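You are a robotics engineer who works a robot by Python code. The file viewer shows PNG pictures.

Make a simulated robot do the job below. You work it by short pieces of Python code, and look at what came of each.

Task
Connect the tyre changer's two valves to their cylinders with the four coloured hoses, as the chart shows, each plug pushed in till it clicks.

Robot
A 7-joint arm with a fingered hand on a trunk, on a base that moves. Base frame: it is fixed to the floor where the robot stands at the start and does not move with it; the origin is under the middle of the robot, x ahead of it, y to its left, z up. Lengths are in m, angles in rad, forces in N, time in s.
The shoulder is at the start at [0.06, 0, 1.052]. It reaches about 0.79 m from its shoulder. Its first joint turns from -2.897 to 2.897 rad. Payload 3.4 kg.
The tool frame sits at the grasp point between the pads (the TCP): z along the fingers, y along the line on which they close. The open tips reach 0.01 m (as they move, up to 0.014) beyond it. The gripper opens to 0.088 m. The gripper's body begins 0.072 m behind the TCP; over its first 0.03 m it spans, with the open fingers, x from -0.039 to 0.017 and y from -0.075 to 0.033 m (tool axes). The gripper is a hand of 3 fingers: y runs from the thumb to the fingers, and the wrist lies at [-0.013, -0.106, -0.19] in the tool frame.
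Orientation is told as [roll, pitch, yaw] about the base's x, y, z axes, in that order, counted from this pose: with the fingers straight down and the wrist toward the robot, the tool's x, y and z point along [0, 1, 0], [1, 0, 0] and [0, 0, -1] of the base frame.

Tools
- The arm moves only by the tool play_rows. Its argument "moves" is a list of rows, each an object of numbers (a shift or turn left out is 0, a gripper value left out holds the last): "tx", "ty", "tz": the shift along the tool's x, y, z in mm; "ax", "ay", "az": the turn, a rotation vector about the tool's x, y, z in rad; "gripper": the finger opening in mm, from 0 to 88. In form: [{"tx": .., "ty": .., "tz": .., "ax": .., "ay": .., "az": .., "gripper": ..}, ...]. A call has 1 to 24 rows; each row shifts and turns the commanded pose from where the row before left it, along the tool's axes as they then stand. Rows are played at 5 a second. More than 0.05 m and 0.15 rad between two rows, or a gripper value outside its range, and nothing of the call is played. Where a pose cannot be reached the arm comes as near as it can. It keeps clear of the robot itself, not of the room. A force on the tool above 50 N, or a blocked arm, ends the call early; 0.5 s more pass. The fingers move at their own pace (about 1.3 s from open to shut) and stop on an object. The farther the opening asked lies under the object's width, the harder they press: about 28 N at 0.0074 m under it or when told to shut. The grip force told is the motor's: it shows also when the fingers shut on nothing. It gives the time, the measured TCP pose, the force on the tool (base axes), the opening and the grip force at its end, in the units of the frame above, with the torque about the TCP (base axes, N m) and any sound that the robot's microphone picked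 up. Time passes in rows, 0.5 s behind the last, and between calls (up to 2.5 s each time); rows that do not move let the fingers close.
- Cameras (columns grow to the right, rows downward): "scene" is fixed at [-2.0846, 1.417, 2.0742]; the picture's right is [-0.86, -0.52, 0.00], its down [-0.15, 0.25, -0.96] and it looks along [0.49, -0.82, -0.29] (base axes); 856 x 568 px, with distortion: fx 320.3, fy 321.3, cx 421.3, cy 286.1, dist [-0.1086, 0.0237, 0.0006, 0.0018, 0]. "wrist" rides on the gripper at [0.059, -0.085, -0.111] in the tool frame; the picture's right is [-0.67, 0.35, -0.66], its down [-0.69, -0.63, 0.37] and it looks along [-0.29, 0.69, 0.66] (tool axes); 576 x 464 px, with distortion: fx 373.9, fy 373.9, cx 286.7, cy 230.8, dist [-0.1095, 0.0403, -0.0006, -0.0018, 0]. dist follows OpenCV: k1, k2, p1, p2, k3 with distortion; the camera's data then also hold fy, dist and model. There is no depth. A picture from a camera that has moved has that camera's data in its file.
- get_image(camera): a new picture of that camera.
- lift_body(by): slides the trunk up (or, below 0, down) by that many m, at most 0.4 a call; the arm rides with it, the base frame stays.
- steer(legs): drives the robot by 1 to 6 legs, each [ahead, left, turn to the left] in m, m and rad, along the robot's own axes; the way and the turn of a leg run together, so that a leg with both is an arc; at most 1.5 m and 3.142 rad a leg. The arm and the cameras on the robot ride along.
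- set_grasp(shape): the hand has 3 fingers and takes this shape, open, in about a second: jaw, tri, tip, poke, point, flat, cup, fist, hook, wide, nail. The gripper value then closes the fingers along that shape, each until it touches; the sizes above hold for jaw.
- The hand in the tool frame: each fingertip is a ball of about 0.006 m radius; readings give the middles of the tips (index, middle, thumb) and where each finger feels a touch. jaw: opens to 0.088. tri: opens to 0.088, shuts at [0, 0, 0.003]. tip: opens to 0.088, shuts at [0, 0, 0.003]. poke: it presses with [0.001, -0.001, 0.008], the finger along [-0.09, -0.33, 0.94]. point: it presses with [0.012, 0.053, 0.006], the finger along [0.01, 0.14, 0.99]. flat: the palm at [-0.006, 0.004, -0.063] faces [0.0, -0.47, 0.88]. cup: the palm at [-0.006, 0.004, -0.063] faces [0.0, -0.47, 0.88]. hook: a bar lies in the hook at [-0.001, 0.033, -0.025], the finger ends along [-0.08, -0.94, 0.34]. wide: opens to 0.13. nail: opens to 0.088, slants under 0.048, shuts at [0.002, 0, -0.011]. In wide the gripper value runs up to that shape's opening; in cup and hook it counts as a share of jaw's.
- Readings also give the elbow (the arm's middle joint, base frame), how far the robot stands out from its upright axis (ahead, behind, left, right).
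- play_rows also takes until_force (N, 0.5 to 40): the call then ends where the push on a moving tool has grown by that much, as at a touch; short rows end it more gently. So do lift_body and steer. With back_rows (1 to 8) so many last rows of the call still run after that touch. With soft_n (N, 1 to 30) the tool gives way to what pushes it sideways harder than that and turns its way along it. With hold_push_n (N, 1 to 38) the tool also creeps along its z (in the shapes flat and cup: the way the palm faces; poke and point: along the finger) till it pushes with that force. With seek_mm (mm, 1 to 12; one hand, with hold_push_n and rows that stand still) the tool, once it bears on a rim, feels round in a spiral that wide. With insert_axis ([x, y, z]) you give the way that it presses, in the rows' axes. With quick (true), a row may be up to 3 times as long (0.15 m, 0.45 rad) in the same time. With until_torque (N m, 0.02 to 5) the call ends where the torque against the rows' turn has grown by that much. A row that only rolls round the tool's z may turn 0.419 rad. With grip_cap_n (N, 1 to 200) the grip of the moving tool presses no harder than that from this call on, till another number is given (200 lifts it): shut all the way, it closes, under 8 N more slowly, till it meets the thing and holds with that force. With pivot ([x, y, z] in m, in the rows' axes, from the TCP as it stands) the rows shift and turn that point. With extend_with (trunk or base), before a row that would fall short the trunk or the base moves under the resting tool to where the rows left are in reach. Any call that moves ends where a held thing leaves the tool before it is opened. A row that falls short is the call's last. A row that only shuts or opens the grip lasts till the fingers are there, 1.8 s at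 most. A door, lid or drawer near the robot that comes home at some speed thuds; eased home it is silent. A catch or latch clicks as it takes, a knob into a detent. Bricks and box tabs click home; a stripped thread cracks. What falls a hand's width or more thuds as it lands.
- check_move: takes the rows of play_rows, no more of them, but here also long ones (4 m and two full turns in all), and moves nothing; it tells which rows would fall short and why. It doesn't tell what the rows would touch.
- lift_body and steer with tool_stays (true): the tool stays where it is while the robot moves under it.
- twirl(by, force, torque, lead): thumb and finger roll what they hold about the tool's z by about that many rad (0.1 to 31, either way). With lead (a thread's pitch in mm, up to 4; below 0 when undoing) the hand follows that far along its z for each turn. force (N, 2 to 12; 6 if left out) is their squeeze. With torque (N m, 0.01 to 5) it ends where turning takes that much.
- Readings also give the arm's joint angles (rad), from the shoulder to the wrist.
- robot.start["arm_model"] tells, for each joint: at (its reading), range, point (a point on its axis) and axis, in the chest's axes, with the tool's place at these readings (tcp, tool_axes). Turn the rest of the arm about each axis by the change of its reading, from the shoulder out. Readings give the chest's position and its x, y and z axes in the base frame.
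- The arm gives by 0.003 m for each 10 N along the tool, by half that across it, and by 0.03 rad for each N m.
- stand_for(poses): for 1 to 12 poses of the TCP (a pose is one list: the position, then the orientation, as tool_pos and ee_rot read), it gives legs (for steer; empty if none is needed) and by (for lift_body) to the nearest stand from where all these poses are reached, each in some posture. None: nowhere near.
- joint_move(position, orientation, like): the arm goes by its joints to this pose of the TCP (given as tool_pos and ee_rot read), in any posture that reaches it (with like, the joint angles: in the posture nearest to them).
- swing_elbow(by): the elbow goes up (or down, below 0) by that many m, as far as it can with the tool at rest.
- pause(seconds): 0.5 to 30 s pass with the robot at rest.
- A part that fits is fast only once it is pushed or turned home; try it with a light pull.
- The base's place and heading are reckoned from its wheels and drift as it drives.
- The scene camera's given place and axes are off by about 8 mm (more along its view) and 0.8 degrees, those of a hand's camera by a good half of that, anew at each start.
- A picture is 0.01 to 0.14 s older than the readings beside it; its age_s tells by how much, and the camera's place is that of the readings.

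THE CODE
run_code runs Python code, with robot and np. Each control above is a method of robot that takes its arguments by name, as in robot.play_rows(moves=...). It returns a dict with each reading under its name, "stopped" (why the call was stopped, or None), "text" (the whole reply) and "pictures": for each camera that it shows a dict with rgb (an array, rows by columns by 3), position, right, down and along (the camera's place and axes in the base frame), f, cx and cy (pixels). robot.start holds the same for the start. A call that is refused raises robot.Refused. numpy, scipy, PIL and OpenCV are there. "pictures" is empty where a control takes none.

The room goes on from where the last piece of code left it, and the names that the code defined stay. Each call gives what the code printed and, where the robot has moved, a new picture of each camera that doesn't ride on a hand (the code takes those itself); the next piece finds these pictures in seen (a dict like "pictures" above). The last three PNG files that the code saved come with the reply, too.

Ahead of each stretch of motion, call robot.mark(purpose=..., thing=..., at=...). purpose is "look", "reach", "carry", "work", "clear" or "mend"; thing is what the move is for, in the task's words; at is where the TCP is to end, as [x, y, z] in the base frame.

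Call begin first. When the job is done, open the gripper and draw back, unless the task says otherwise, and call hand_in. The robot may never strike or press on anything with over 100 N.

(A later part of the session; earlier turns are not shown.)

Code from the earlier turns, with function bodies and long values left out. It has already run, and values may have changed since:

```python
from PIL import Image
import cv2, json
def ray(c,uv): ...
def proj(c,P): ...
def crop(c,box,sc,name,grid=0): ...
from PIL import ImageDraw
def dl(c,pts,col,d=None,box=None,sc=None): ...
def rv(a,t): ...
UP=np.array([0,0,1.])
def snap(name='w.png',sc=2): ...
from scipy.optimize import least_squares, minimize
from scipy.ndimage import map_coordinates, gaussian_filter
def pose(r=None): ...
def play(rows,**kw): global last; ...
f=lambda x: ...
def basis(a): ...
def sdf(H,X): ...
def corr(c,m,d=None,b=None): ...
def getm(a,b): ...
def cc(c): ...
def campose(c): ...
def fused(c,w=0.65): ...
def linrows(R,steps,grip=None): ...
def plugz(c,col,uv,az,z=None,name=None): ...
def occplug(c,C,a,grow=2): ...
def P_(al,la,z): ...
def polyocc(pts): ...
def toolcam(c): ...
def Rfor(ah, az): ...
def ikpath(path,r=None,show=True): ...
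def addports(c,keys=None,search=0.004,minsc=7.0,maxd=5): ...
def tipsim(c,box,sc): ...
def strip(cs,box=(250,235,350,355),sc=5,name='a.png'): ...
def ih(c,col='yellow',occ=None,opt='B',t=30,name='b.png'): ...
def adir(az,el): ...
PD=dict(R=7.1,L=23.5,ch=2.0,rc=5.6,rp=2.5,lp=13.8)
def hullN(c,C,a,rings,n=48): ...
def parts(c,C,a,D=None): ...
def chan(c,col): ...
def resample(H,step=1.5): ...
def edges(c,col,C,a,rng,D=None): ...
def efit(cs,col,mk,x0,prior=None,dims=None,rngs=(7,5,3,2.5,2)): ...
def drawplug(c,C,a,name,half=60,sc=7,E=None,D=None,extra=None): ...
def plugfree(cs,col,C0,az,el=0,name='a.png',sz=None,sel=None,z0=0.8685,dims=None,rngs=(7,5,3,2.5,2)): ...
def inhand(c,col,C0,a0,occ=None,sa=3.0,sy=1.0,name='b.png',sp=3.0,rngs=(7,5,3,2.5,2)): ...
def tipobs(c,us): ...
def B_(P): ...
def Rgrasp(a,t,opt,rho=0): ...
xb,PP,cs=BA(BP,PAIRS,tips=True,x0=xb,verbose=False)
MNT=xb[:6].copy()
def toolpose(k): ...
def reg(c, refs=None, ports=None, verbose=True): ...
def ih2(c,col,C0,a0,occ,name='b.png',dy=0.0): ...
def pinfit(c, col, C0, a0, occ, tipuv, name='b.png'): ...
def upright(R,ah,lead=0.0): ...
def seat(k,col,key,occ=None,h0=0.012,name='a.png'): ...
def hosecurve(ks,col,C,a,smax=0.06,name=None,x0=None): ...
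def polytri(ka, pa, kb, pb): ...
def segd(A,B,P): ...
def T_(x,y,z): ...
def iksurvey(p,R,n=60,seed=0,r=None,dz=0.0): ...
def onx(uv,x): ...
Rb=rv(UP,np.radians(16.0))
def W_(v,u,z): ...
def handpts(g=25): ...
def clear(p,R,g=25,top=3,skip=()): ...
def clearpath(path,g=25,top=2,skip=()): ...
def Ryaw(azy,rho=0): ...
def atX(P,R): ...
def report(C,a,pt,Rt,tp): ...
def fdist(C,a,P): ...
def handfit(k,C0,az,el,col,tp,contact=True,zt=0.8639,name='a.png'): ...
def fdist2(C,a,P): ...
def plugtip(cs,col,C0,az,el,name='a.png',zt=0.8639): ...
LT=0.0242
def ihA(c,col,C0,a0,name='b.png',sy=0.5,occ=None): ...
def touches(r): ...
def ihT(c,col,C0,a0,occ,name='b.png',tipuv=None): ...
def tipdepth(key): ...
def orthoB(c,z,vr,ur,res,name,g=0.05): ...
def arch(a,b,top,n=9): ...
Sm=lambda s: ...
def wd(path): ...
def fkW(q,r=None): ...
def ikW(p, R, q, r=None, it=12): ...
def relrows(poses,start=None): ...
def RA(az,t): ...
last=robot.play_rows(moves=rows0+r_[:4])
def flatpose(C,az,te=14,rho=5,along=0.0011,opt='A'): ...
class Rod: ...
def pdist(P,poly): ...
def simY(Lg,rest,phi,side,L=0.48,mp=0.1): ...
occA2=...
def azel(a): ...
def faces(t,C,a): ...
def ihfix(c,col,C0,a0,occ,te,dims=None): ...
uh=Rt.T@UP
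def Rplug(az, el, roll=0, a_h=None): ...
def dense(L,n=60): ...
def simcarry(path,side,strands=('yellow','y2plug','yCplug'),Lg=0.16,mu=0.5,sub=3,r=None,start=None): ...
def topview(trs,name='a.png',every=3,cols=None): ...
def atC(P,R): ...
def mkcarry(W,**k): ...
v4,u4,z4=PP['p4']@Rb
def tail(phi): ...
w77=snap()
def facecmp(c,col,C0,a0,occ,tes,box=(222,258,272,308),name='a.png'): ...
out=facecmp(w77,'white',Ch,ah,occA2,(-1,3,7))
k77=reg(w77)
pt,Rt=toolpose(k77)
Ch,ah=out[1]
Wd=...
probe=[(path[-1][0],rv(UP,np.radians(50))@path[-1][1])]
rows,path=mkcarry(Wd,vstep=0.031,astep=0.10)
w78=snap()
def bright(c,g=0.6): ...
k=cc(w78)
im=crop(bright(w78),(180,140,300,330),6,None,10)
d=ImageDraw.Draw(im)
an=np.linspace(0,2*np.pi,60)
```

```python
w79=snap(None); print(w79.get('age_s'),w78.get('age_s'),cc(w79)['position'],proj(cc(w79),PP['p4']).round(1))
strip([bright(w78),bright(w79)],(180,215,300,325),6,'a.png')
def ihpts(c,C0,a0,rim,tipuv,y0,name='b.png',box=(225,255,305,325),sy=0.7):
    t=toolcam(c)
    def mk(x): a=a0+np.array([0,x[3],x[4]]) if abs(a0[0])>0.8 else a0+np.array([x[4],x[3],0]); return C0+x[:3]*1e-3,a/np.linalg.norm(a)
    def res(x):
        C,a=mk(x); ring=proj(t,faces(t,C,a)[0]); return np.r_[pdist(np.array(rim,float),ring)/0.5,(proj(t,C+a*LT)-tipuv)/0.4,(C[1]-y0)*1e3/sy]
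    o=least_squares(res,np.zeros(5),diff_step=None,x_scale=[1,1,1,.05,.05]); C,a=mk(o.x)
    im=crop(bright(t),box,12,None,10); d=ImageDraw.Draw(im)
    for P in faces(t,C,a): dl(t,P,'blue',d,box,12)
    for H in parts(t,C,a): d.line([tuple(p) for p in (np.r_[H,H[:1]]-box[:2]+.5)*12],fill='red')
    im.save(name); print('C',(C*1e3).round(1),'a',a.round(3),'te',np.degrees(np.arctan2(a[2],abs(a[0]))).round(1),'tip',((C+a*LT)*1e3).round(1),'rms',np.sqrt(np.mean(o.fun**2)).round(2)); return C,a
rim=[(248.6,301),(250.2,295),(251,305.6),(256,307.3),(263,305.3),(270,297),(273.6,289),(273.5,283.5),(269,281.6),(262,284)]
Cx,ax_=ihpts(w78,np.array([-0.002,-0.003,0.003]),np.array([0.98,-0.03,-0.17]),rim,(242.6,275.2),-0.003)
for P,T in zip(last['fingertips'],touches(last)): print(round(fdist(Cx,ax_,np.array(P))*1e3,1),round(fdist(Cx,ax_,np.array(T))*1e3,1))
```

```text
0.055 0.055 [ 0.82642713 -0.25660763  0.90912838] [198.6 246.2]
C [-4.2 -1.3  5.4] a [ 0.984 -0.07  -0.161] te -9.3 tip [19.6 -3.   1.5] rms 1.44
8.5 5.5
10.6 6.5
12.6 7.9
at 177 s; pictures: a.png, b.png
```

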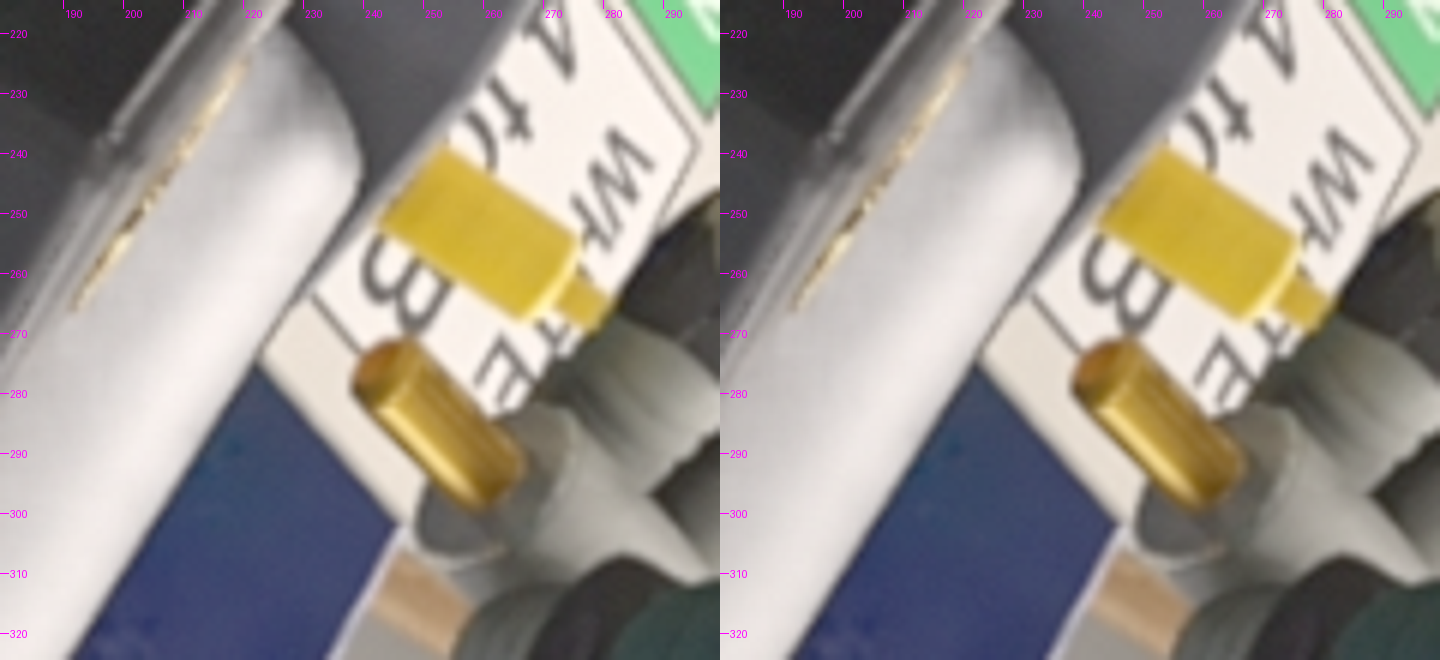

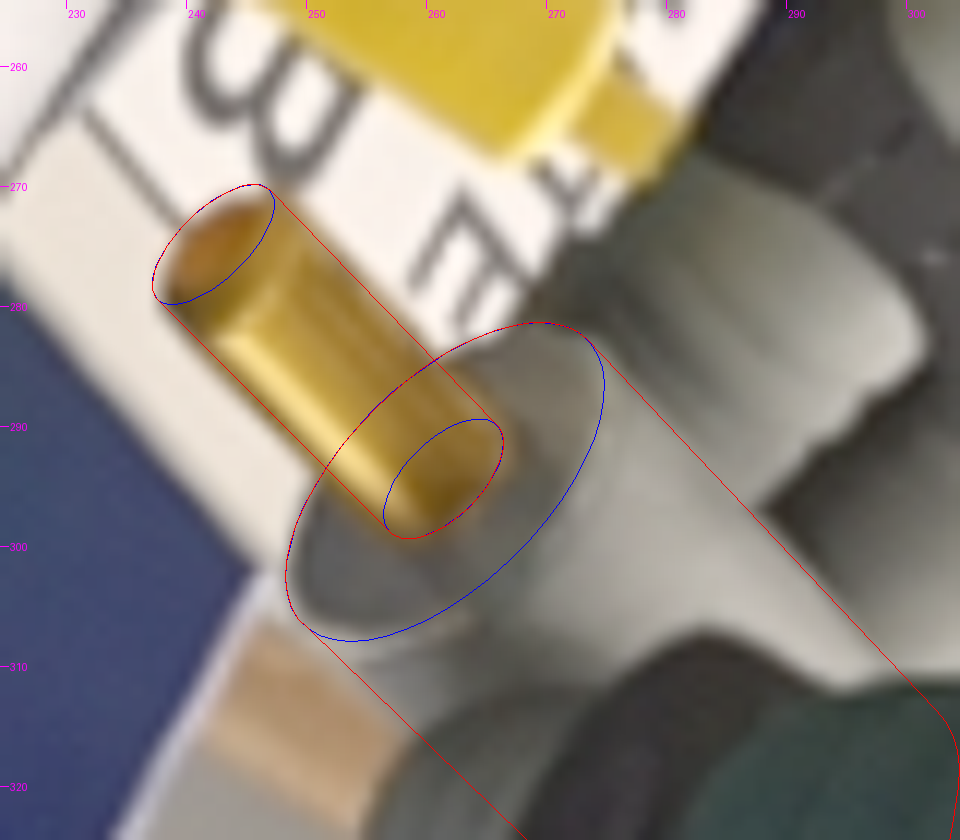

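```python
def seatedobs(c,col,key,shift=(0,0)):
    k=cc(c); C0=PP[key]+[0,0,0.0128]; u=proj(k,C0)+shift; dist=np.linalg.norm(C0-k['position']); C1_=k['position']+ray(k,u)*dist; v,e1,e2=basis(C1_-k['position'])
    mk=lambda x:[(C1_+(x[0]*e1+x[1]*e2)*1e-3,-UP)]
    sv=PD['lp']; PD['lp']=0.01
    try: x,e=efit([k],col,mk,[0,0],prior=lambda x:x/5,rngs=(5,3,2)); C=mk(x)[0][0]; im=drawplug(k,C,-UP,None,half=30,sc=8,E=efit.E[0])
    finally: PD['lp']=sv
    print(key,(proj(k,C)-proj(k,C0)).round(1),round(e,2)); return (C0,proj(k,C)),im
def pnp(c,obs,sp=1.2,sr=8.0):
    pr,Rr=pose(c['r'])
    def res(d):
        k=corr(c,MNT,d); p,Rt=toolpose(k); return np.concatenate([(proj(k,P)-u)/(0.4+0.12/np.linalg.norm(P-k['position'])) for P,u in obs]+[d/np.r_[[1.5]*3,[sr]*3],(p-pr)/(sp*1e-3)])
    o=least_squares(res,np.zeros(6)); k=corr(c,MNT,o.x); J=o.jac; cov=np.linalg.inv(J.T@J)
    print('pnp',o.x.round(1),'sd',np.sqrt(np.diag(cov)).round(1),[(proj(k,P)-u).round(1).tolist() for P,u in obs],'tool',toolpose(k)[0].round(4),pr); return k
o1,im1=seatedobs(w78,'yellow','C',(6.5,0)); o2,im2=seatedobs(w78,'yellow','p2',(7,0))
o=Image.new('RGB',(960,480)); o.paste(im1,(0,0)); o.paste(im2,(480,0)); o.save('a.png')
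k78=pnp(w78,[(PP['p4'],(206,245.3)),(PP['p3'],(260.3,168.5)),o1,o2]); pt,Rt=toolpose(k78)
im=crop(bright(w78),(180,140,300,330),5,None,10); d=ImageDraw.Draw(im)
for key in ('p4','p3'): dl(k78,PP[key]+0.01*np.c_[np.cos(an),np.sin(an),0*an],'red',d,(180,140,300,330),5)
im.save('c.png')
def ihpts(c,C0,a0,rim,tipuv,name='b.png',box=(225,255,305,325),Rf=6.3):
    t=toolcam(c); tp_=np.array(c['r']['fingertips']); tc=touches(c['r'])
    def mk(x): a=a0+np.array([0,x[3],x[4]]); return C0+x[:3]*1e-3,a/np.linalg.norm(a)
    def res(x):
        C,a=mk(x); F=faces(t,C,a)[0]; c0=F[:-1].mean(0); ring=proj(t,c0+(F-c0)*Rf/PD['R'])
        o=[(fdist(C,a,P)-10.2e-3)/7e-4 for P in tp_]+[(fdist(C,a,np.array(T))-6.7e-3)/7e-4 for T in tc if T is not None]
        return np.r_[pdist(np.array(rim,float),ring)/0.6,(proj(t,C+a*LT)-tipuv)/0.5,o]
    o=least_squares(res,np.zeros(5),x_scale=[1,1,1,.05,.05]); C,a=mk(o.x)
    im=crop(bright(t),box,12,None,10); d=ImageDraw.Draw(im)
    for P in faces(t,C,a): dl(t,P,'blue',d,box,12)
    for H in parts(t,C,a): d.line([tuple(p) for p in (np.r_[H,H[:1]]-box[:2]+.5)*12],fill='red')
    im.save(name); print('C',(C*1e3).round(1),'a',a.round(3),'te',np.degrees(np.arctan2(a[2],abs(a[0]))).round(1),'tip',((C+a*LT)*1e3).round(1),'res',o.fun[-8:].round(1)); return C,a
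Ch,ah=ihpts(w78,Cx,ax_,rim,(242.6,275.2))
print('tip-port',B_(pt+Rt@(Ch+LT*ah)-PP['p4']),'axis',B_(Rt@ah))
```

```text
C [ 4.1 -0.3] 0.24
p2 [2.2 0.7] 0.21
pnp [ 1.4 -1.4 -1.5 -0.9  4.   1.5] sd [0.8 0.7 0.8 3.1 4.6 3.2] [[-0.6, 0.0], [-1.2, 0.8], [-0.2, 0.3], [0.8, -0.5]] tool [ 0.9341 -0.1489  0.9427] [ 0.9331 -0.1471  0.9432]
C [-2.8 -2.5  3.5] a [ 0.972 -0.117 -0.204] te -11.9 tip [20.7 -5.3 -1.5] res [-0.8 -0.2 -0.5  1.   1.4 -0.2  0.5 -0.5]
tip-port [-0.0053 -0.0051  0.018 ] axis [-0.4415 -0.0517 -0.8958]
at 177 s; pictures: a.png, c.png, b.png
```

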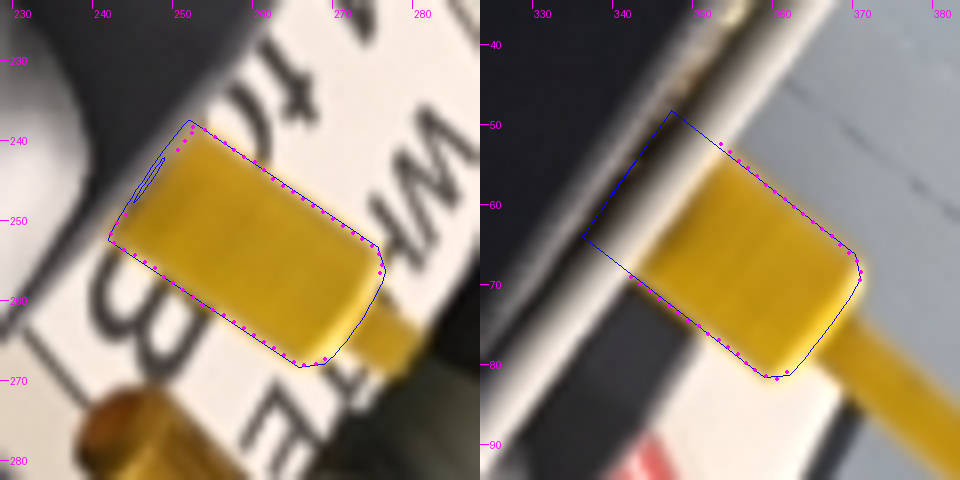

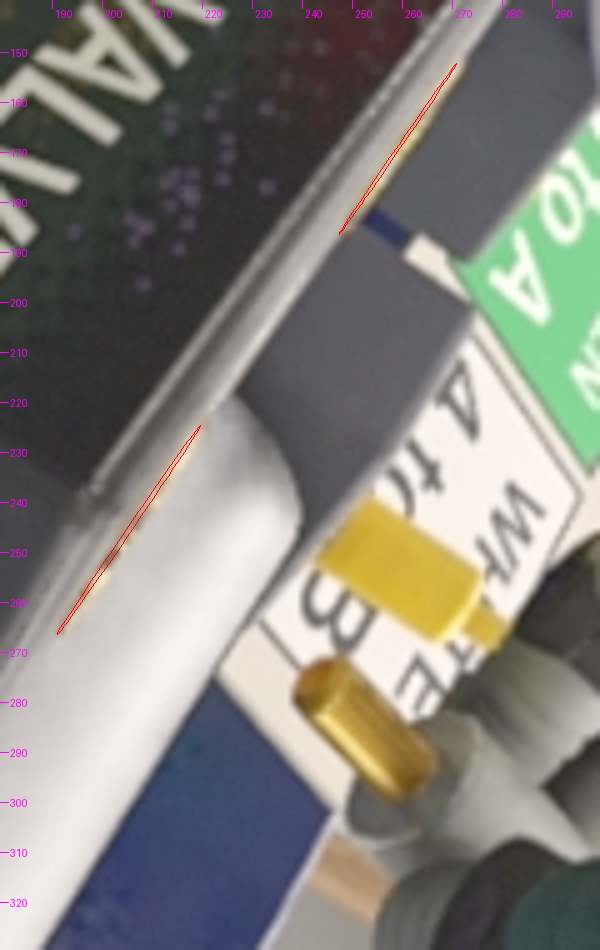

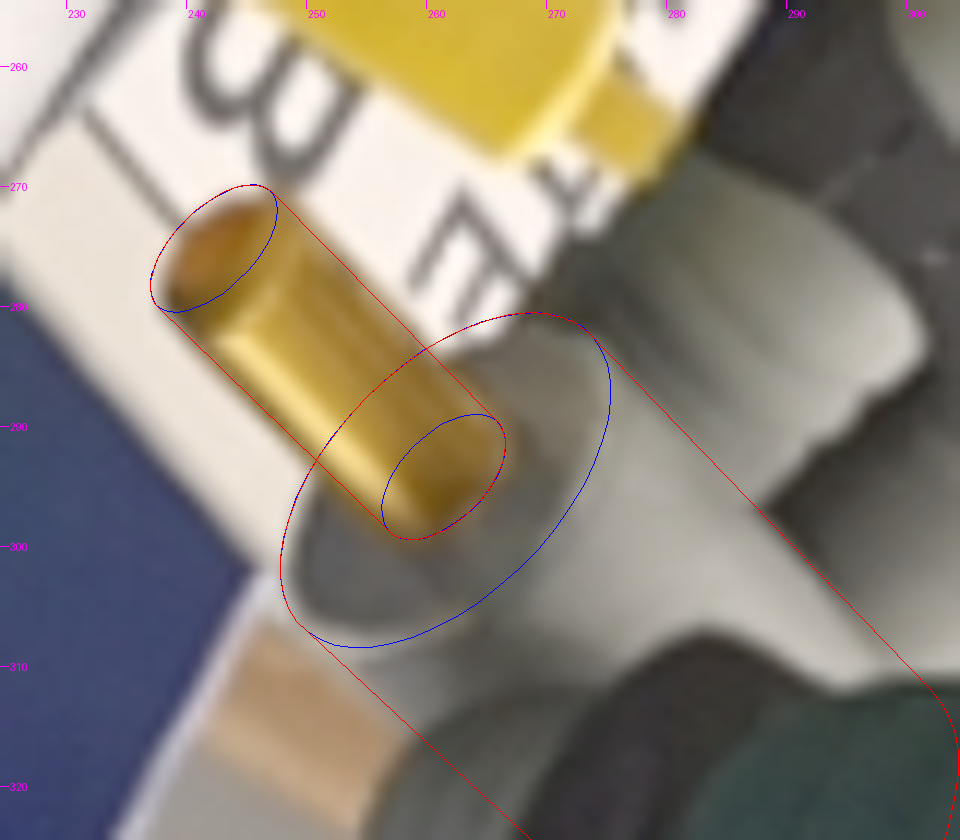

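```python
Ch=(Ch*2+Cx)/3; ah=ah*2+ax_; ah/=np.linalg.norm(ah); tipT=Ch+LT*ah; print((tipT*1e3).round(1))
d=PP['p4']+W_(0.0008,0,0.003)-(pt+Rt@tipT); print(B_(d))
robot.mark(purpose='work',thing='white hose plug into port 4',at=(PP['p4']+[0,0,0.012]).tolist())
play(linrows(Rt,[d*0.55,d*0.45]),until_force=3)
w80=snap(None); k=cc(w80); print(k['position'],[proj(k,PP[x]).round(1) for x in ('p4','p3')]); crop(bright(w80),(205,160,315,330),6,'a.png',10); crop(bright(w80,0.5),(215,250,295,320),13,'b.png',10); crop(bright(w80),(0,0,576,464),2,'c.png',50)
```

```text
[20.3 -4.5 -0.5]
[ 0.005   0.0044 -0.0151]
stopped None
time_s 178.8
tool_pos [0.936, -0.1422, 0.927]
ee_rot [-1.328, -0.029, 1.755]
contact_force [-0.4, -0.6, -0.4]
moment [0.0, 0.0, 0.04]
finger_gap 0.0057
grasp_force 15.5
fingertips [[0.001, 0.0082, 0.0043], [-0.0102, 0.0078, 0.0016], [0.0002, -0.0123, 0.0017]]
joint angles [0.168, 0.778, -0.592, 1.951, -1.136, -1.562, -0.785]
elbow [0.6427, -0.1277, 1.2183]
   touch: [[0.0007, 0.005, 0.0039], [-0.0097, 0.0047, 0.004], [-0.0017, -0.0085, 0.0026]]
   joints allow a turn about the tool's z of: [6.283, -3.142]
   robot x, y, heading: [0.3829, -0.1507, 0.276]
   chest position: [0.3792, -0.148, 1.0513]
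[ 0.83161384 -0.2508012   0.89392809] [array([231.9, 268.3]), array([282.7, 185. ])]
at 179 s; pictures: scene, a.png, b.png, c.png
```

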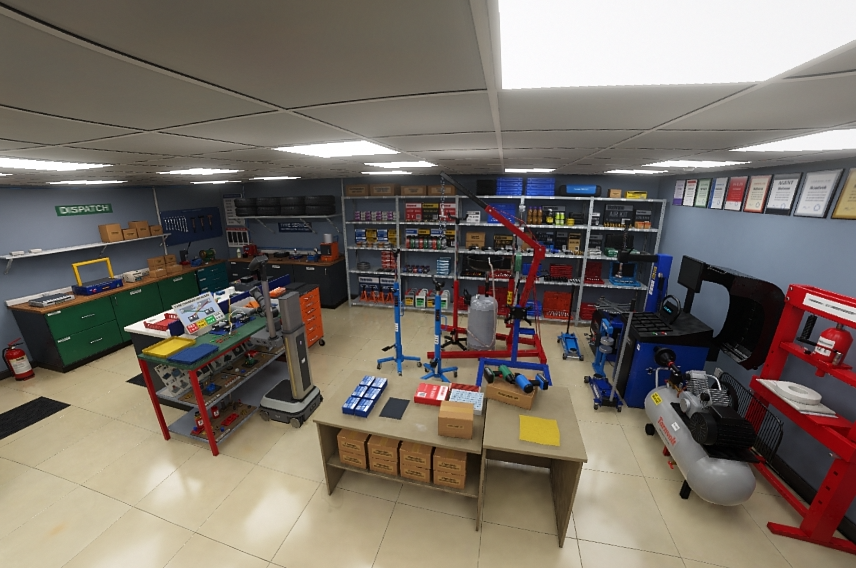

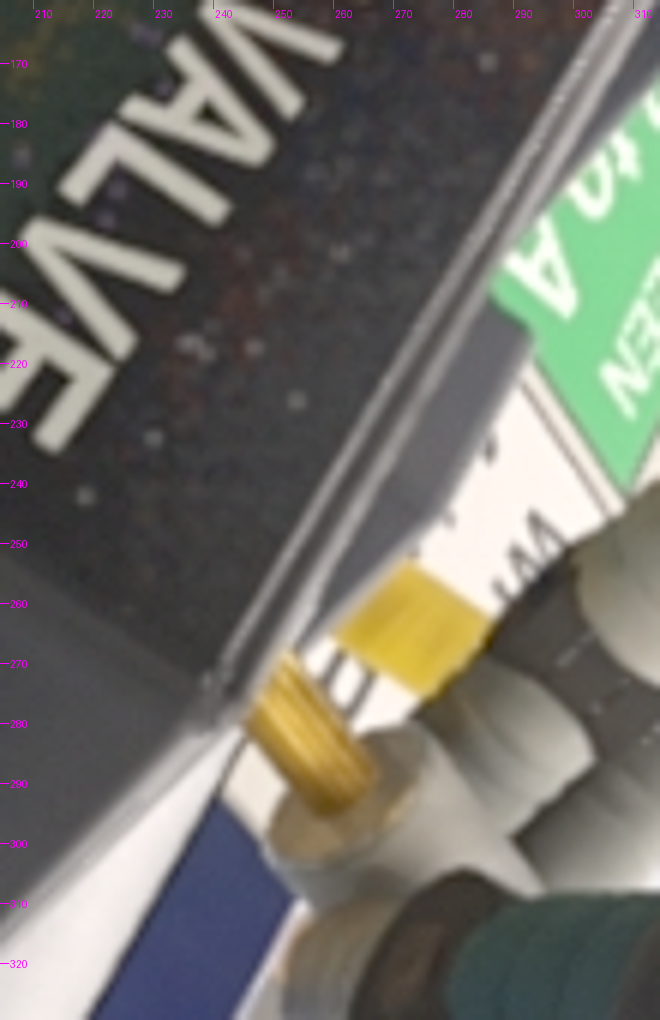

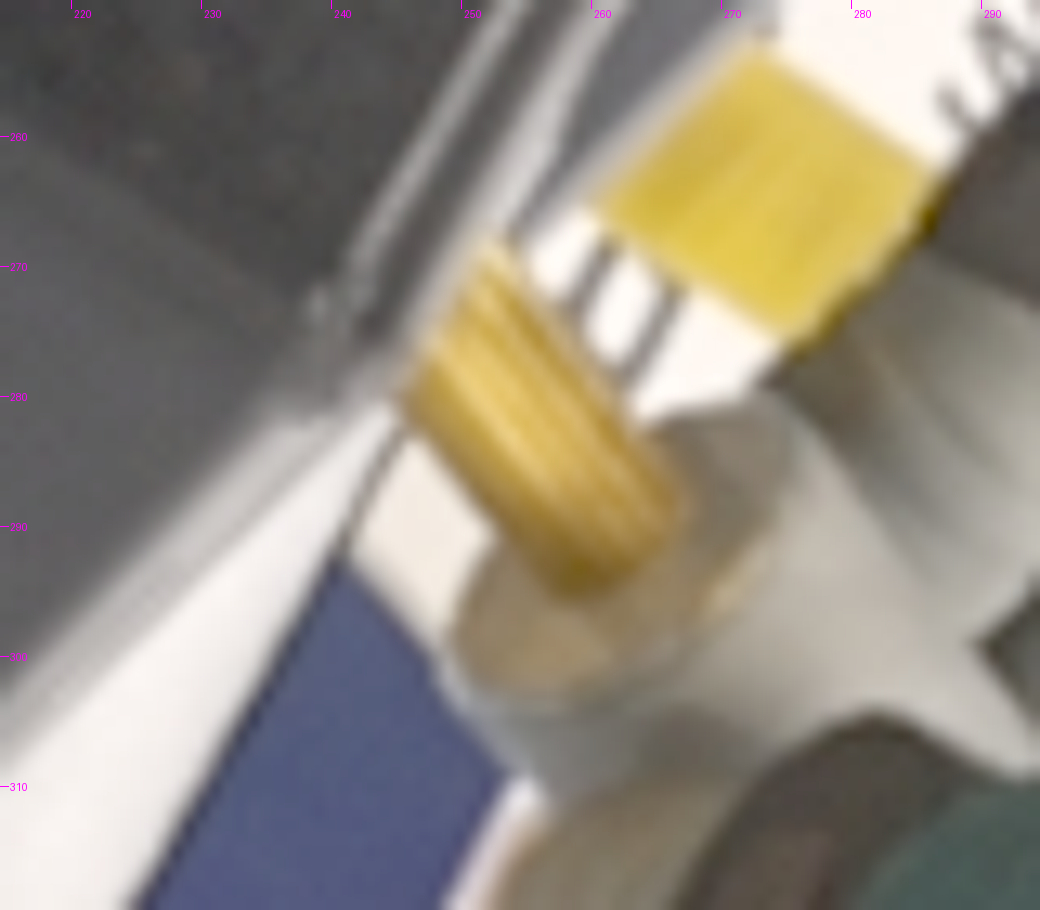

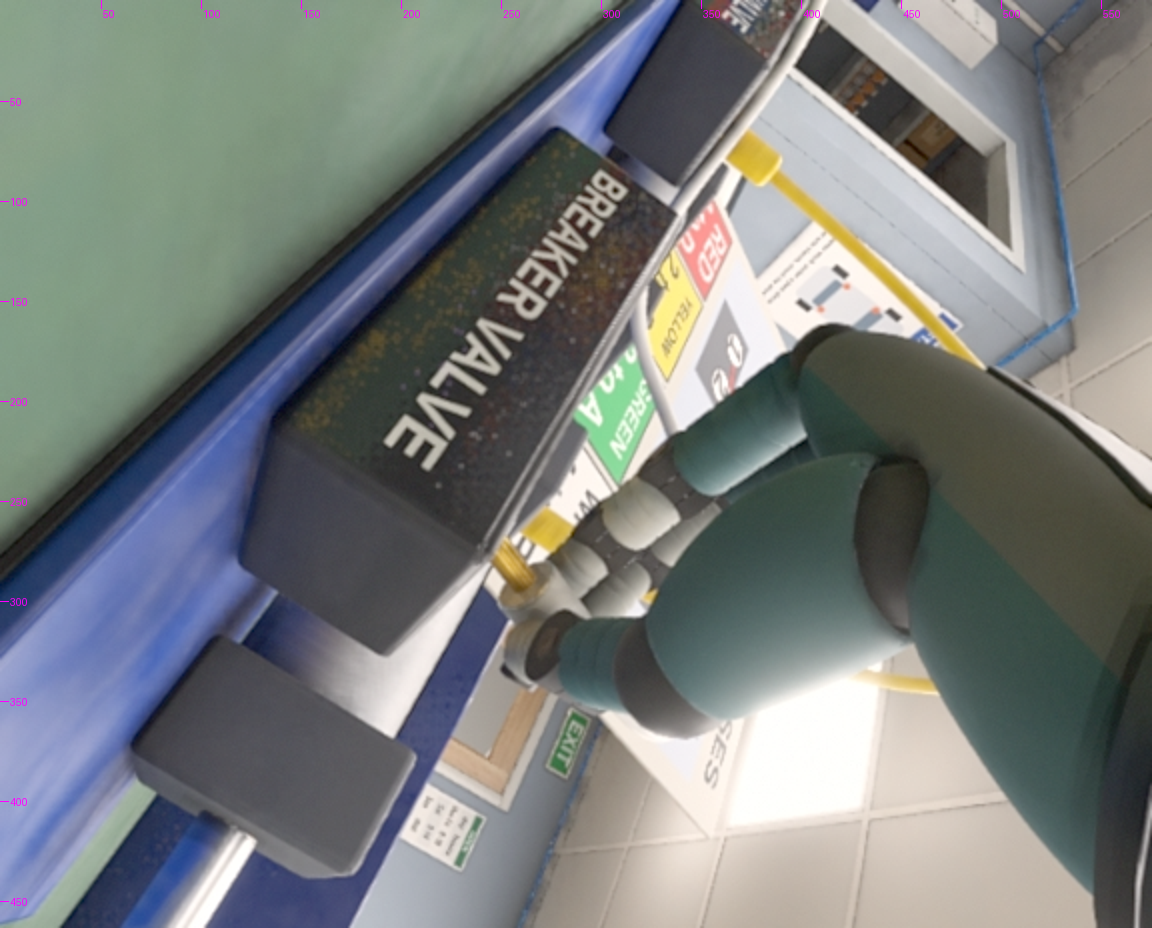

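```python
def planeobs(kref,c,pts,vplane,win=21):
    # track points of a vertical face (v = const) from a registered picture into a new one
    k=cc(c); out=[]; g0=cv2.cvtColor(kref['rgb'],cv2.COLOR_RGB2GRAY).astype(np.float32); g1=cv2.cvtColor(c['rgb'],cv2.COLOR_RGB2GRAY).astype(np.float32); e=Rb[:,0]
    for uv in pts:
        r=ray(kref,uv); P=kref['position']+r*(vplane-kref['position']@e)/(r@e); s=np.arange(-12,13)*0.0004; U,Z=np.meshgrid(s,s); Q=P+U.reshape(-1,1)*Rb[:,1]+Z.reshape(-1,1)*UP
        a=map_coordinates(g0,proj(kref,Q)[:,::-1].T,order=1); a=(a-a.mean())/a.std(); q=proj(k,Q)
        def sc(d): b=map_coordinates(g1,(q+d)[:,::-1].T,order=1); return -np.mean(a*(b-b.mean())/b.std())
        gr=[(sc(np.array([x,y])),x,y) for x in range(-4,14) for y in range(-7,8)]; b=min(gr); o=minimize(sc,np.array(b[1:],float)+0.01,method='Nelder-Mead')
        if o.fun<-0.85: out.append((P,proj(k,P)+o.x))
    return out
ob=planeobs(k78,w80,[(162,190),(178,172),(195,160),(215,135),(240,110),(258,92),(272,76)],0.817); print(len(ob))
o1,im1=seatedobs(w80,'yellow','C',(4,0)); o2,im2=seatedobs(w80,'yellow','p2',(2,0))
k80=pnp(w80,ob+[o2]); pt,Rt=toolpose(k80)
def ihedges(c,C0,a0,rim,pinpts,name='b.png',box=(225,250,305,320),Rf=6.3):
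    t=toolcam(c); tp_=np.array(c['r']['fingertips']); tc=touches(c['r'])
    def mk(x): a=a0+np.array([0,x[3],x[4]]); return C0+x[:3]*1e-3,a/np.linalg.norm(a)
    def res(x):
        C,a=mk(x); F=faces(t,C,a)[0]; c0=F[:-1].mean(0); ring=proj(t,c0+(F-c0)*Rf/PD['R'])
        o=[(fdist(C,a,P)-10.2e-3)/7e-4 for P in tp_]+[(fdist(C,a,np.array(T))-6.7e-3)/7e-4 for T in tc if T is not None]
        return np.r_[pdist(np.array(rim,float),ring)/0.6,sdf(parts(t,C,a)[1],np.array(pinpts,float))/0.5,o]
    o=least_squares(res,np.zeros(5),x_scale=[1,1,1,.05,.05],diff_step=None); C,a=mk(o.x)
    im=crop(bright(t),box,12,None,10); d=ImageDraw.Draw(im)
    for P in faces(t,C,a): dl(t,P,'blue',d,box,12)
    for H in parts(t,C,a): d.line([tuple(p) for p in (np.r_[H,H[:1]]-box[:2]+.5)*12],fill='red')
    im.save(name); print('C',(C*1e3).round(1),'a',a.round(3),'te',np.degrees(np.arctan2(a[2],abs(a[0]))).round(1),'tip',((C+a*LT)*1e3).round(1),'res',o.fun[-10:].round(1)); return C,a
rim2=[(249.5,297),(251.5,302.3),(256,303.7),(262,302),(268,298),(273,291.5),(275.5,284),(273,280.3),(266,281),(252,291)]
C2,a2=ihedges(w80,Ch,ah,rim2,[(246,281.8),(252.5,289.2),(255,269.8),(263,280.8)])
print('tip-port',B_(pt+Rt@(C2+LT*a2)-PP['p4']),'axis',B_(Rt@a2))
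```

```text
7
C [3.9 2.6] 0.24
p2 [0.5 3.5] 0.2
pnp [ 0.1 -1.3 -1.6 -1.6  0.2  5.9] sd [0.6 0.6 0.6 2.8 6.7 3.2] [[-0.2, 0.1], [-0.3, 0.2], [-0.2, 0.1], [-0.2, 0.1], [-0.1, 0.1], [-0.1, 0.1], [-0.1, 0.2], [0.3, -0.1]] tool [ 0.9376 -0.1428  0.9276] [ 0.936  -0.1422  0.927 ]
C [-2.9 -1.9  4.3] a [ 0.971 -0.016 -0.238] te -13.8 tip [20.6 -2.3 -1.4] res [1.3 0.3 1.6 0.9 0.  0.5 0.4 0.4 0.1 0. ]
tip-port [0.0002 0.0028 0.0031] axis [-0.463   0.0508 -0.8849]
at 179 s; pictures: b.png
```

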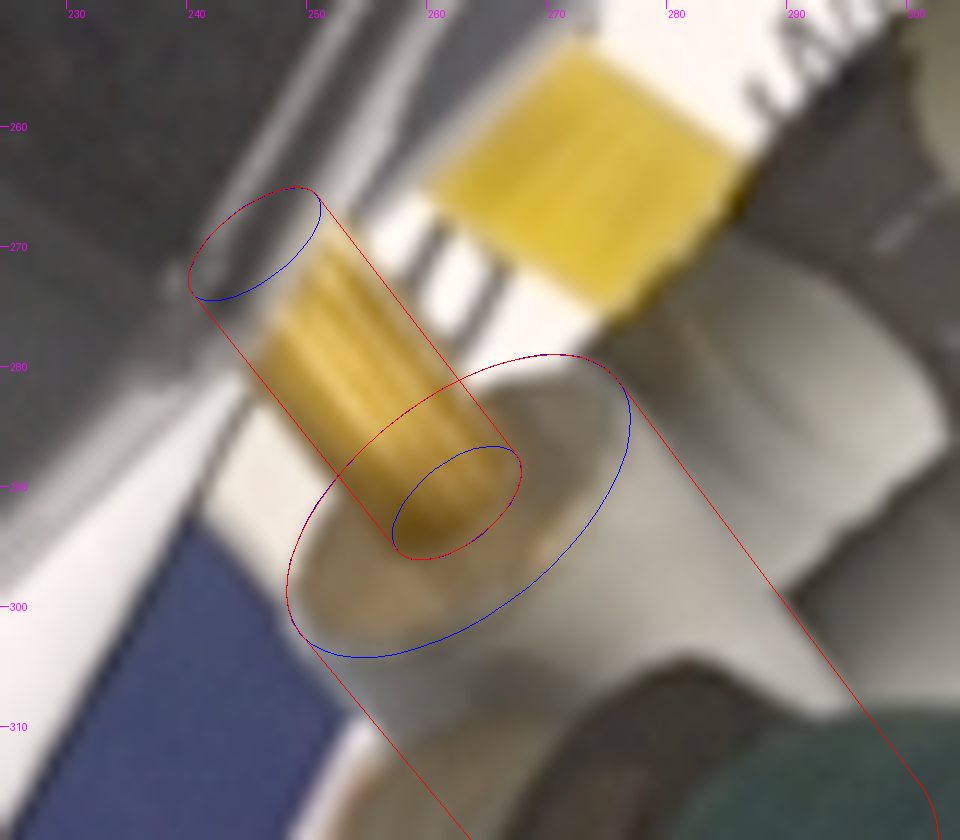

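```python
Ch,ah=C2,a2; z_before=last['tool_pos'][2]
play(linrows(Rt,[W_(0,-0.0026,-0.001),W_(-0.0002,0,-0.0015),W_(-0.0003,0,-0.0015),W_(-0.0005,0,-0.0015),W_(-0.0003,0,-0.001)]),until_force=3)
print('sunk',round((z_before-last['tool_pos'][2])*1e3,1))
w81=snap(None); strip([bright(w80),bright(w81)],(225,245,315,325),8,'a.png')
```

```text
stopped stopped in row 5: the force on the tool changed by as much as was asked; the commanded pose now lies on the row's line, as far along as the tool got
time_s 180.4
tool_pos [0.9364, -0.1445, 0.9219]
ee_rot [-1.33, -0.029, 1.751]
contact_force [-0.3, 1.0, 4.0]
moment [0.03, -0.04, 0.0]
finger_gap 0.0062
grasp_force 18.9
fingertips [[0.0032, 0.0075, 0.0037], [-0.0098, 0.0094, 0.003], [-0.0021, -0.0121, 0.0021]]
joint angles [0.178, 0.796, -0.586, 1.943, -1.133, -1.571, -0.794]
elbow [0.6441, -0.1285, 1.2135]
   touch: [[0.0042, 0.0053, 0.0043], [-0.0098, 0.0047, 0.0037], [-0.0014, -0.0082, 0.0036]]
   joints allow a turn about the tool's z of: [6.283, -3.142]
   robot x, y, heading: [0.3829, -0.1507, 0.276]
   chest position: [0.3791, -0.148, 1.0513]
   stopped in row 5: the force on the tool changed by as much as was asked; the commanded pose now lies on the row's line, as far along as the tool got
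sunk 5.1
at 181 s; pictures: scene, a.png
```

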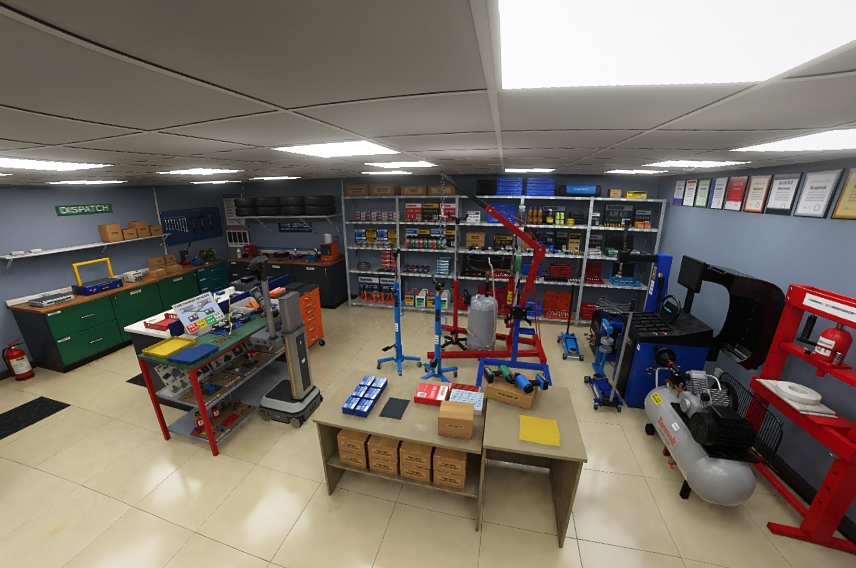

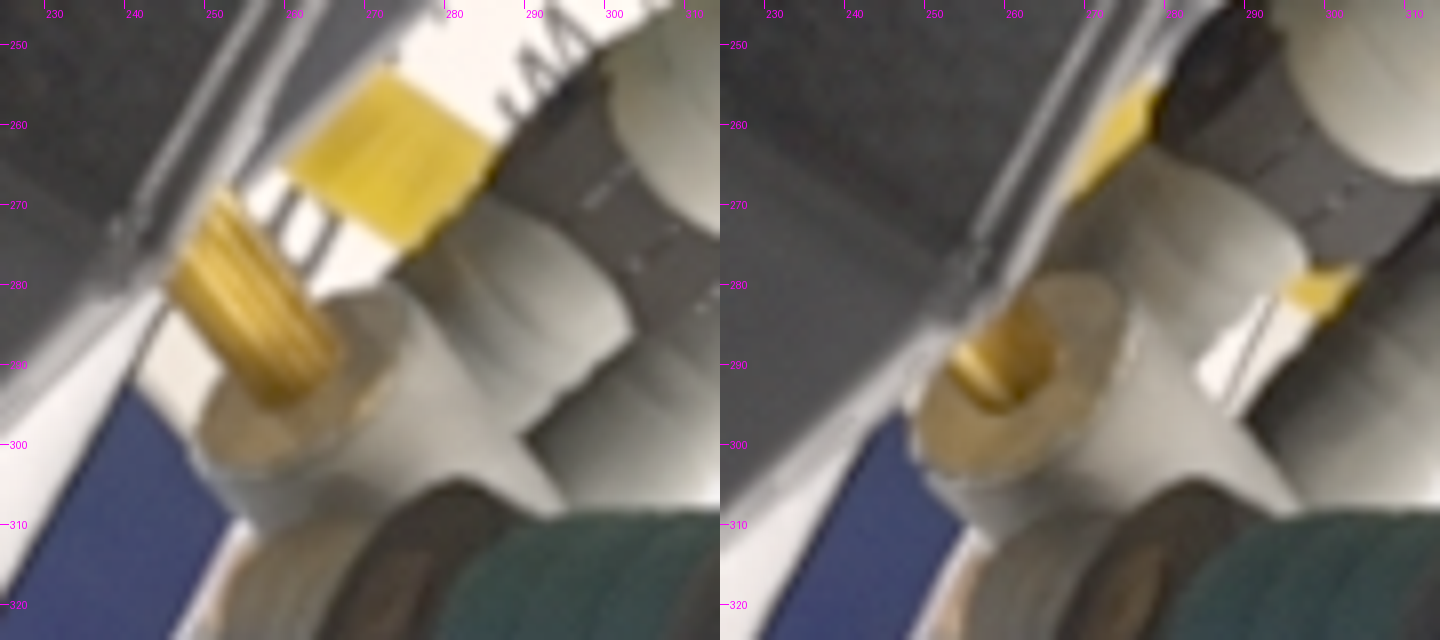

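```python
z_before=last['tool_pos'][2]
play(linrows(Rt,[W_(-0.0015,0,0),W_(-0.002,0,0),W_(-0.002,0,-0.0003),W_(-0.002,0,-0.0006),W_(-0.0012,0,-0.001),W_(0,0,-0.001)])+[{},{}],until_force=8)
print('sunk',round((z_before-last['tool_pos'][2])*1e3,1))
w82=snap(None); strip([bright(w81),bright(w82)],(225,245,315,325),8,'a.png')
```

```text
stopped stopped in row 5: the force on the tool changed by as much as was asked; the commanded pose now lies on the row's line, as far along as the tool got
time_s 182.3
tool_pos [0.9336, -0.1451, 0.9252]
ee_rot [-1.33, -0.029, 1.749]
contact_force [2.9, 0.7, 1.6]
moment [0.01, -0.04, -0.01]
finger_gap 0.0066
grasp_force 21.9
fingertips [[0.0062, 0.0093, 0.0044], [-0.0097, 0.0084, 0.0022], [-0.0001, -0.0105, 0.0024]]
joint angles [0.18, 0.784, -0.592, 1.958, -1.14, -1.574, -0.798]
elbow [0.6383, -0.1291, 1.2166]
   touch: [[0.0044, 0.0061, 0.0037], [-0.0099, 0.0068, 0.0045], [-0.0002, -0.0075, 0.0034]]
   joints allow a turn about the tool's z of: [6.283, -3.142]
   robot x, y, heading: [0.3829, -0.1507, 0.276]
   chest position: [0.3794, -0.1478, 1.0512]
   stopped in row 5: the force on the tool changed by as much as was asked; the commanded pose now lies on the row's line, as far along as the tool got
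sunk -3.3
at 182 s; pictures: scene, a.png
```

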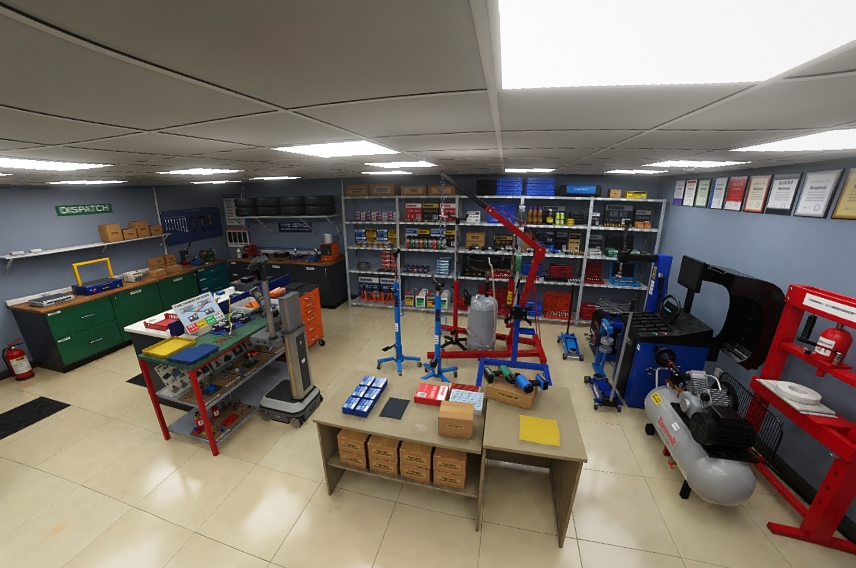

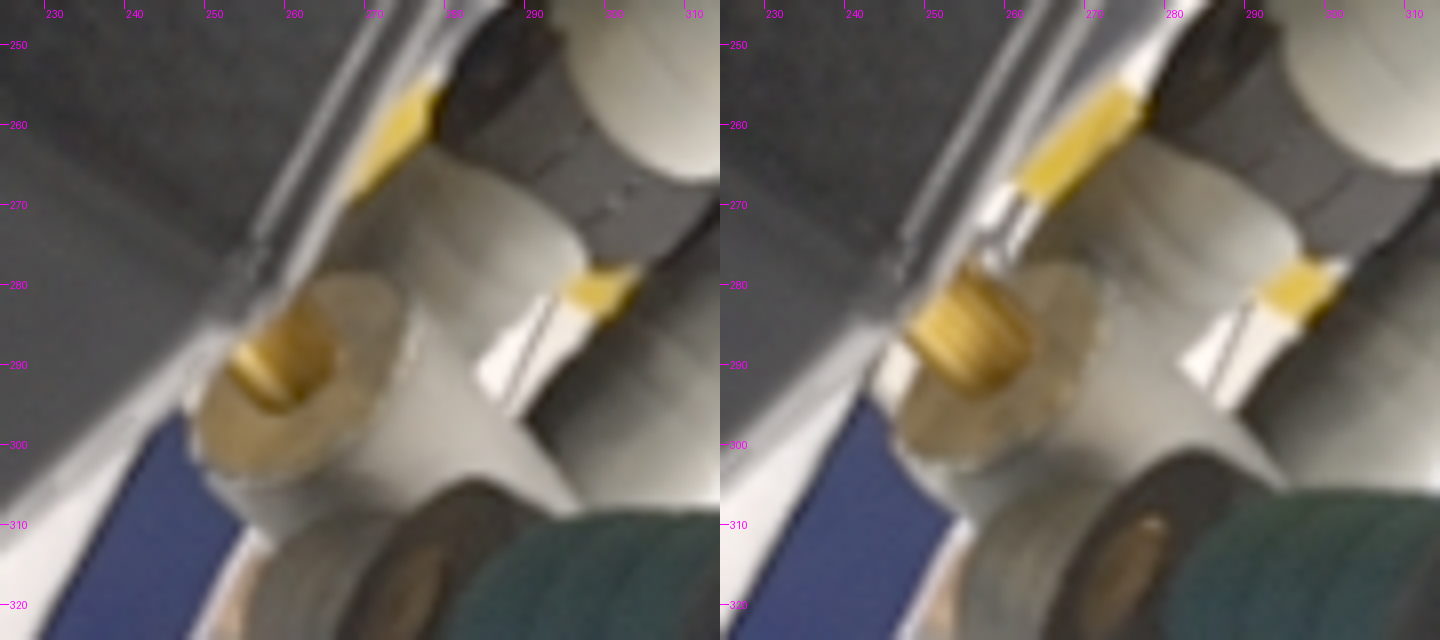

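```python
LET=[(162,190),(178,172),(195,160),(215,135),(240,110),(258,92),(272,76)]
k81=pnp(w81,planeobs(k78,w81,LET,0.817)+[seatedobs(w81,'yellow','p2',(1,2))[0]])
C3,a3=ihedges(w81,Ch,ah,[(249,298),(251,302.5),(256,304.2),(262,302.5),(269,297),(273,290),(274.5,283),(272,279.5),(266,279.3),(251,291)],[(253.6,290),(256.5,294),(263,281.7),(265.3,285)],name='a.png')
p,R=toolpose(k81); print('tip-port',B_(p+R@(C3+LT*a3)-PP['p4']),'axis',B_(R@a3))
k82=pnp(w82,planeobs(k78,w82,LET,0.817)+[seatedobs(w82,'yellow','p2',(1,2))[0]]); pt,Rt=toolpose(k82)
C2,a2=ihedges(w82,Ch,ah,[(246.7,298),(248.5,301.5),(253,302.7),(259,300.5),(266,295),(270.5,287.5),(271.5,281),(269.5,277.8),(264,277.8),(249,291)],[(248,286.6),(252.5,291.7),(256.5,277.8),(261.5,283.2)])
print('tip-port',B_(pt+Rt@(C2+LT*a2)-PP['p4']),'axis',B_(Rt@a2))
```

```text
p2 [1.1 1.6] 0.15
pnp [ 1.  -0.6 -0.8 -1.9  1.9  4.1] sd [0.6 0.6 0.6 2.8 6.8 3.2] [[-0.1, -0.1], [-0.0, 0.1], [-0.0, 0.1], [-0.1, 0.2], [-0.1, 0.3], [-0.0, 0.3], [-0.1, 0.4], [0.2, -0.3]] tool [ 0.9374 -0.1451  0.9235] [ 0.9364 -0.1445  0.9219]
C [-2.4 -1.5  4. ] a [ 0.967 -0.077 -0.245] te -14.2 tip [21.  -3.4 -1.9] res [-1.4 -0.5  0.7 -0.  -1.   0.8  0.6  1.2 -0.9 -0.2]
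tip-port [-0.0013 -0.0003 -0.0013] axis [-0.4716 -0.0096 -0.8817]
p2 [1.7 0.7] 0.17
pnp [ 1.8 -0.4 -0.8 -2.  -0.4  4.1] sd [0.7 0.6 0.6 2.8 6.8 3.2] [[-0.3, 0.0], [-0.2, 0.1], [-0.2, 0.1], [-0.1, 0.1], [-0.1, 0.2], [-0.0, 0.2], [-0.0, 0.3], [0.2, -0.3]] tool [ 0.9342 -0.1463  0.9253] [ 0.9336 -0.1451  0.9252]
C [-2.1 -0.4  5.4] a [ 0.978 -0.085 -0.192] te -11.1 tip [21.6 -2.5  0.8] res [-0.9 -0.2 -0.2 -0.3  0.3 -1.1 -0.1  0.5  0.4  0.5]
tip-port [-0.0021  0.0001 -0.0007] axis [-0.4223 -0.0213 -0.9062]
at 182 s; pictures: a.png, b.png
```

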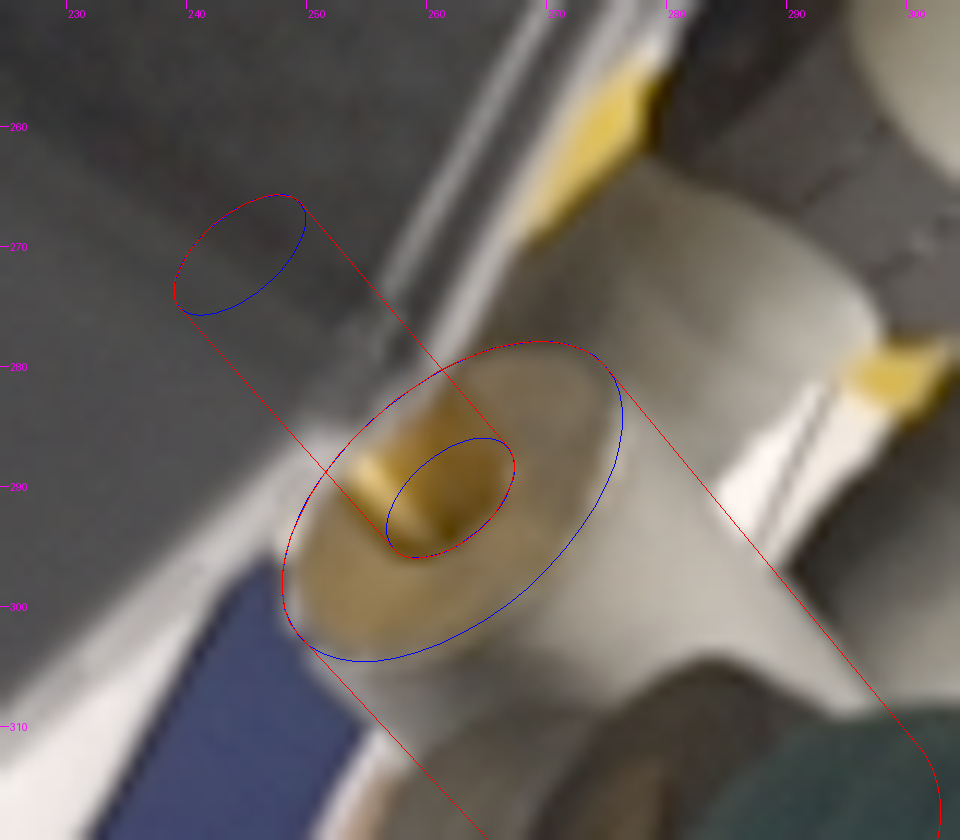

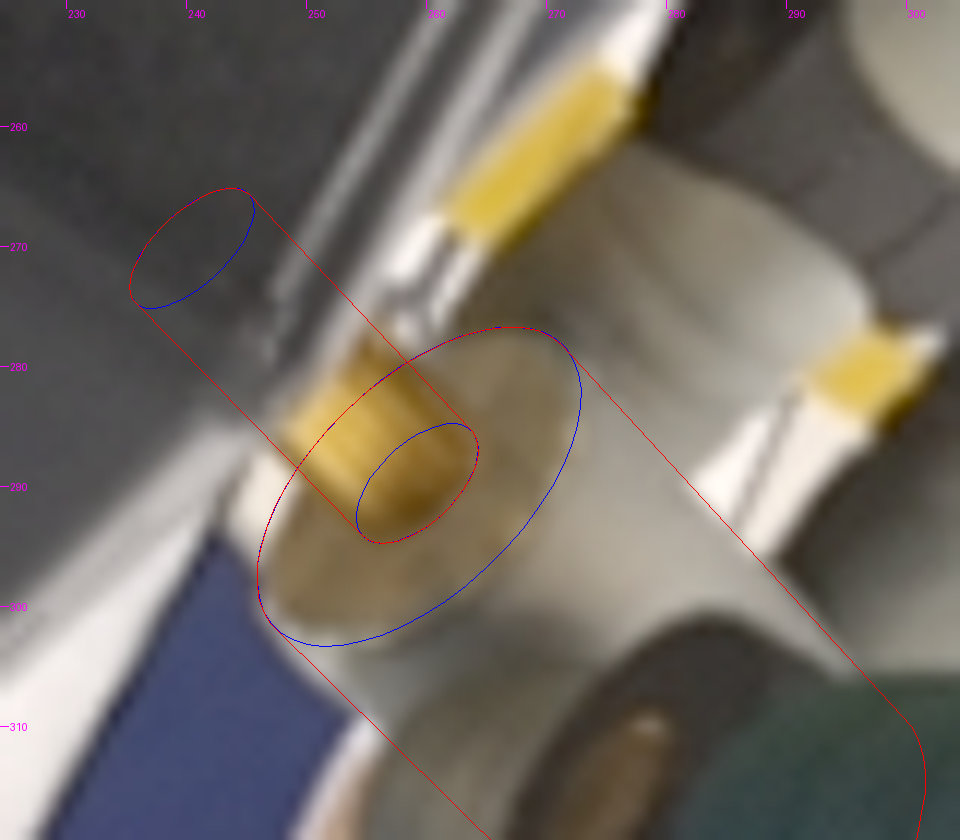

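```python
sc_=robot.get_image(camera='scene')['pictures']['scene']; crop(sc_,(200,285,285,350),13,'c.png',10); crop(bright(w82,0.7),(0,0,576,464),2,'w.png',50)
Hw=polytri(k78,[(385,5),(365,33),(340,62),(315,97),(303,130),(303,160),(312,190),(325,218)],k80,[(412,0),(395,30),(370,65),(345,100),(328,130),(316,155),(322,180),(337,215),(345,230)])
for P in Hw: print(B_(P))
```

```text
[ 0.8207 -0.1632  0.9098]
[ 0.8297 -0.206   0.9095]
[ 0.8317 -0.2589  0.907 ]
[ 0.8435 -0.2872  0.9068]
[ 0.8838 -0.265   0.9128]
[ 0.9121 -0.2575  0.9263]
[ 0.892  -0.2997  0.9395]
[ 0.9083 -0.2969  0.96  ]
at 182 s; pictures: c.png, w.png
```

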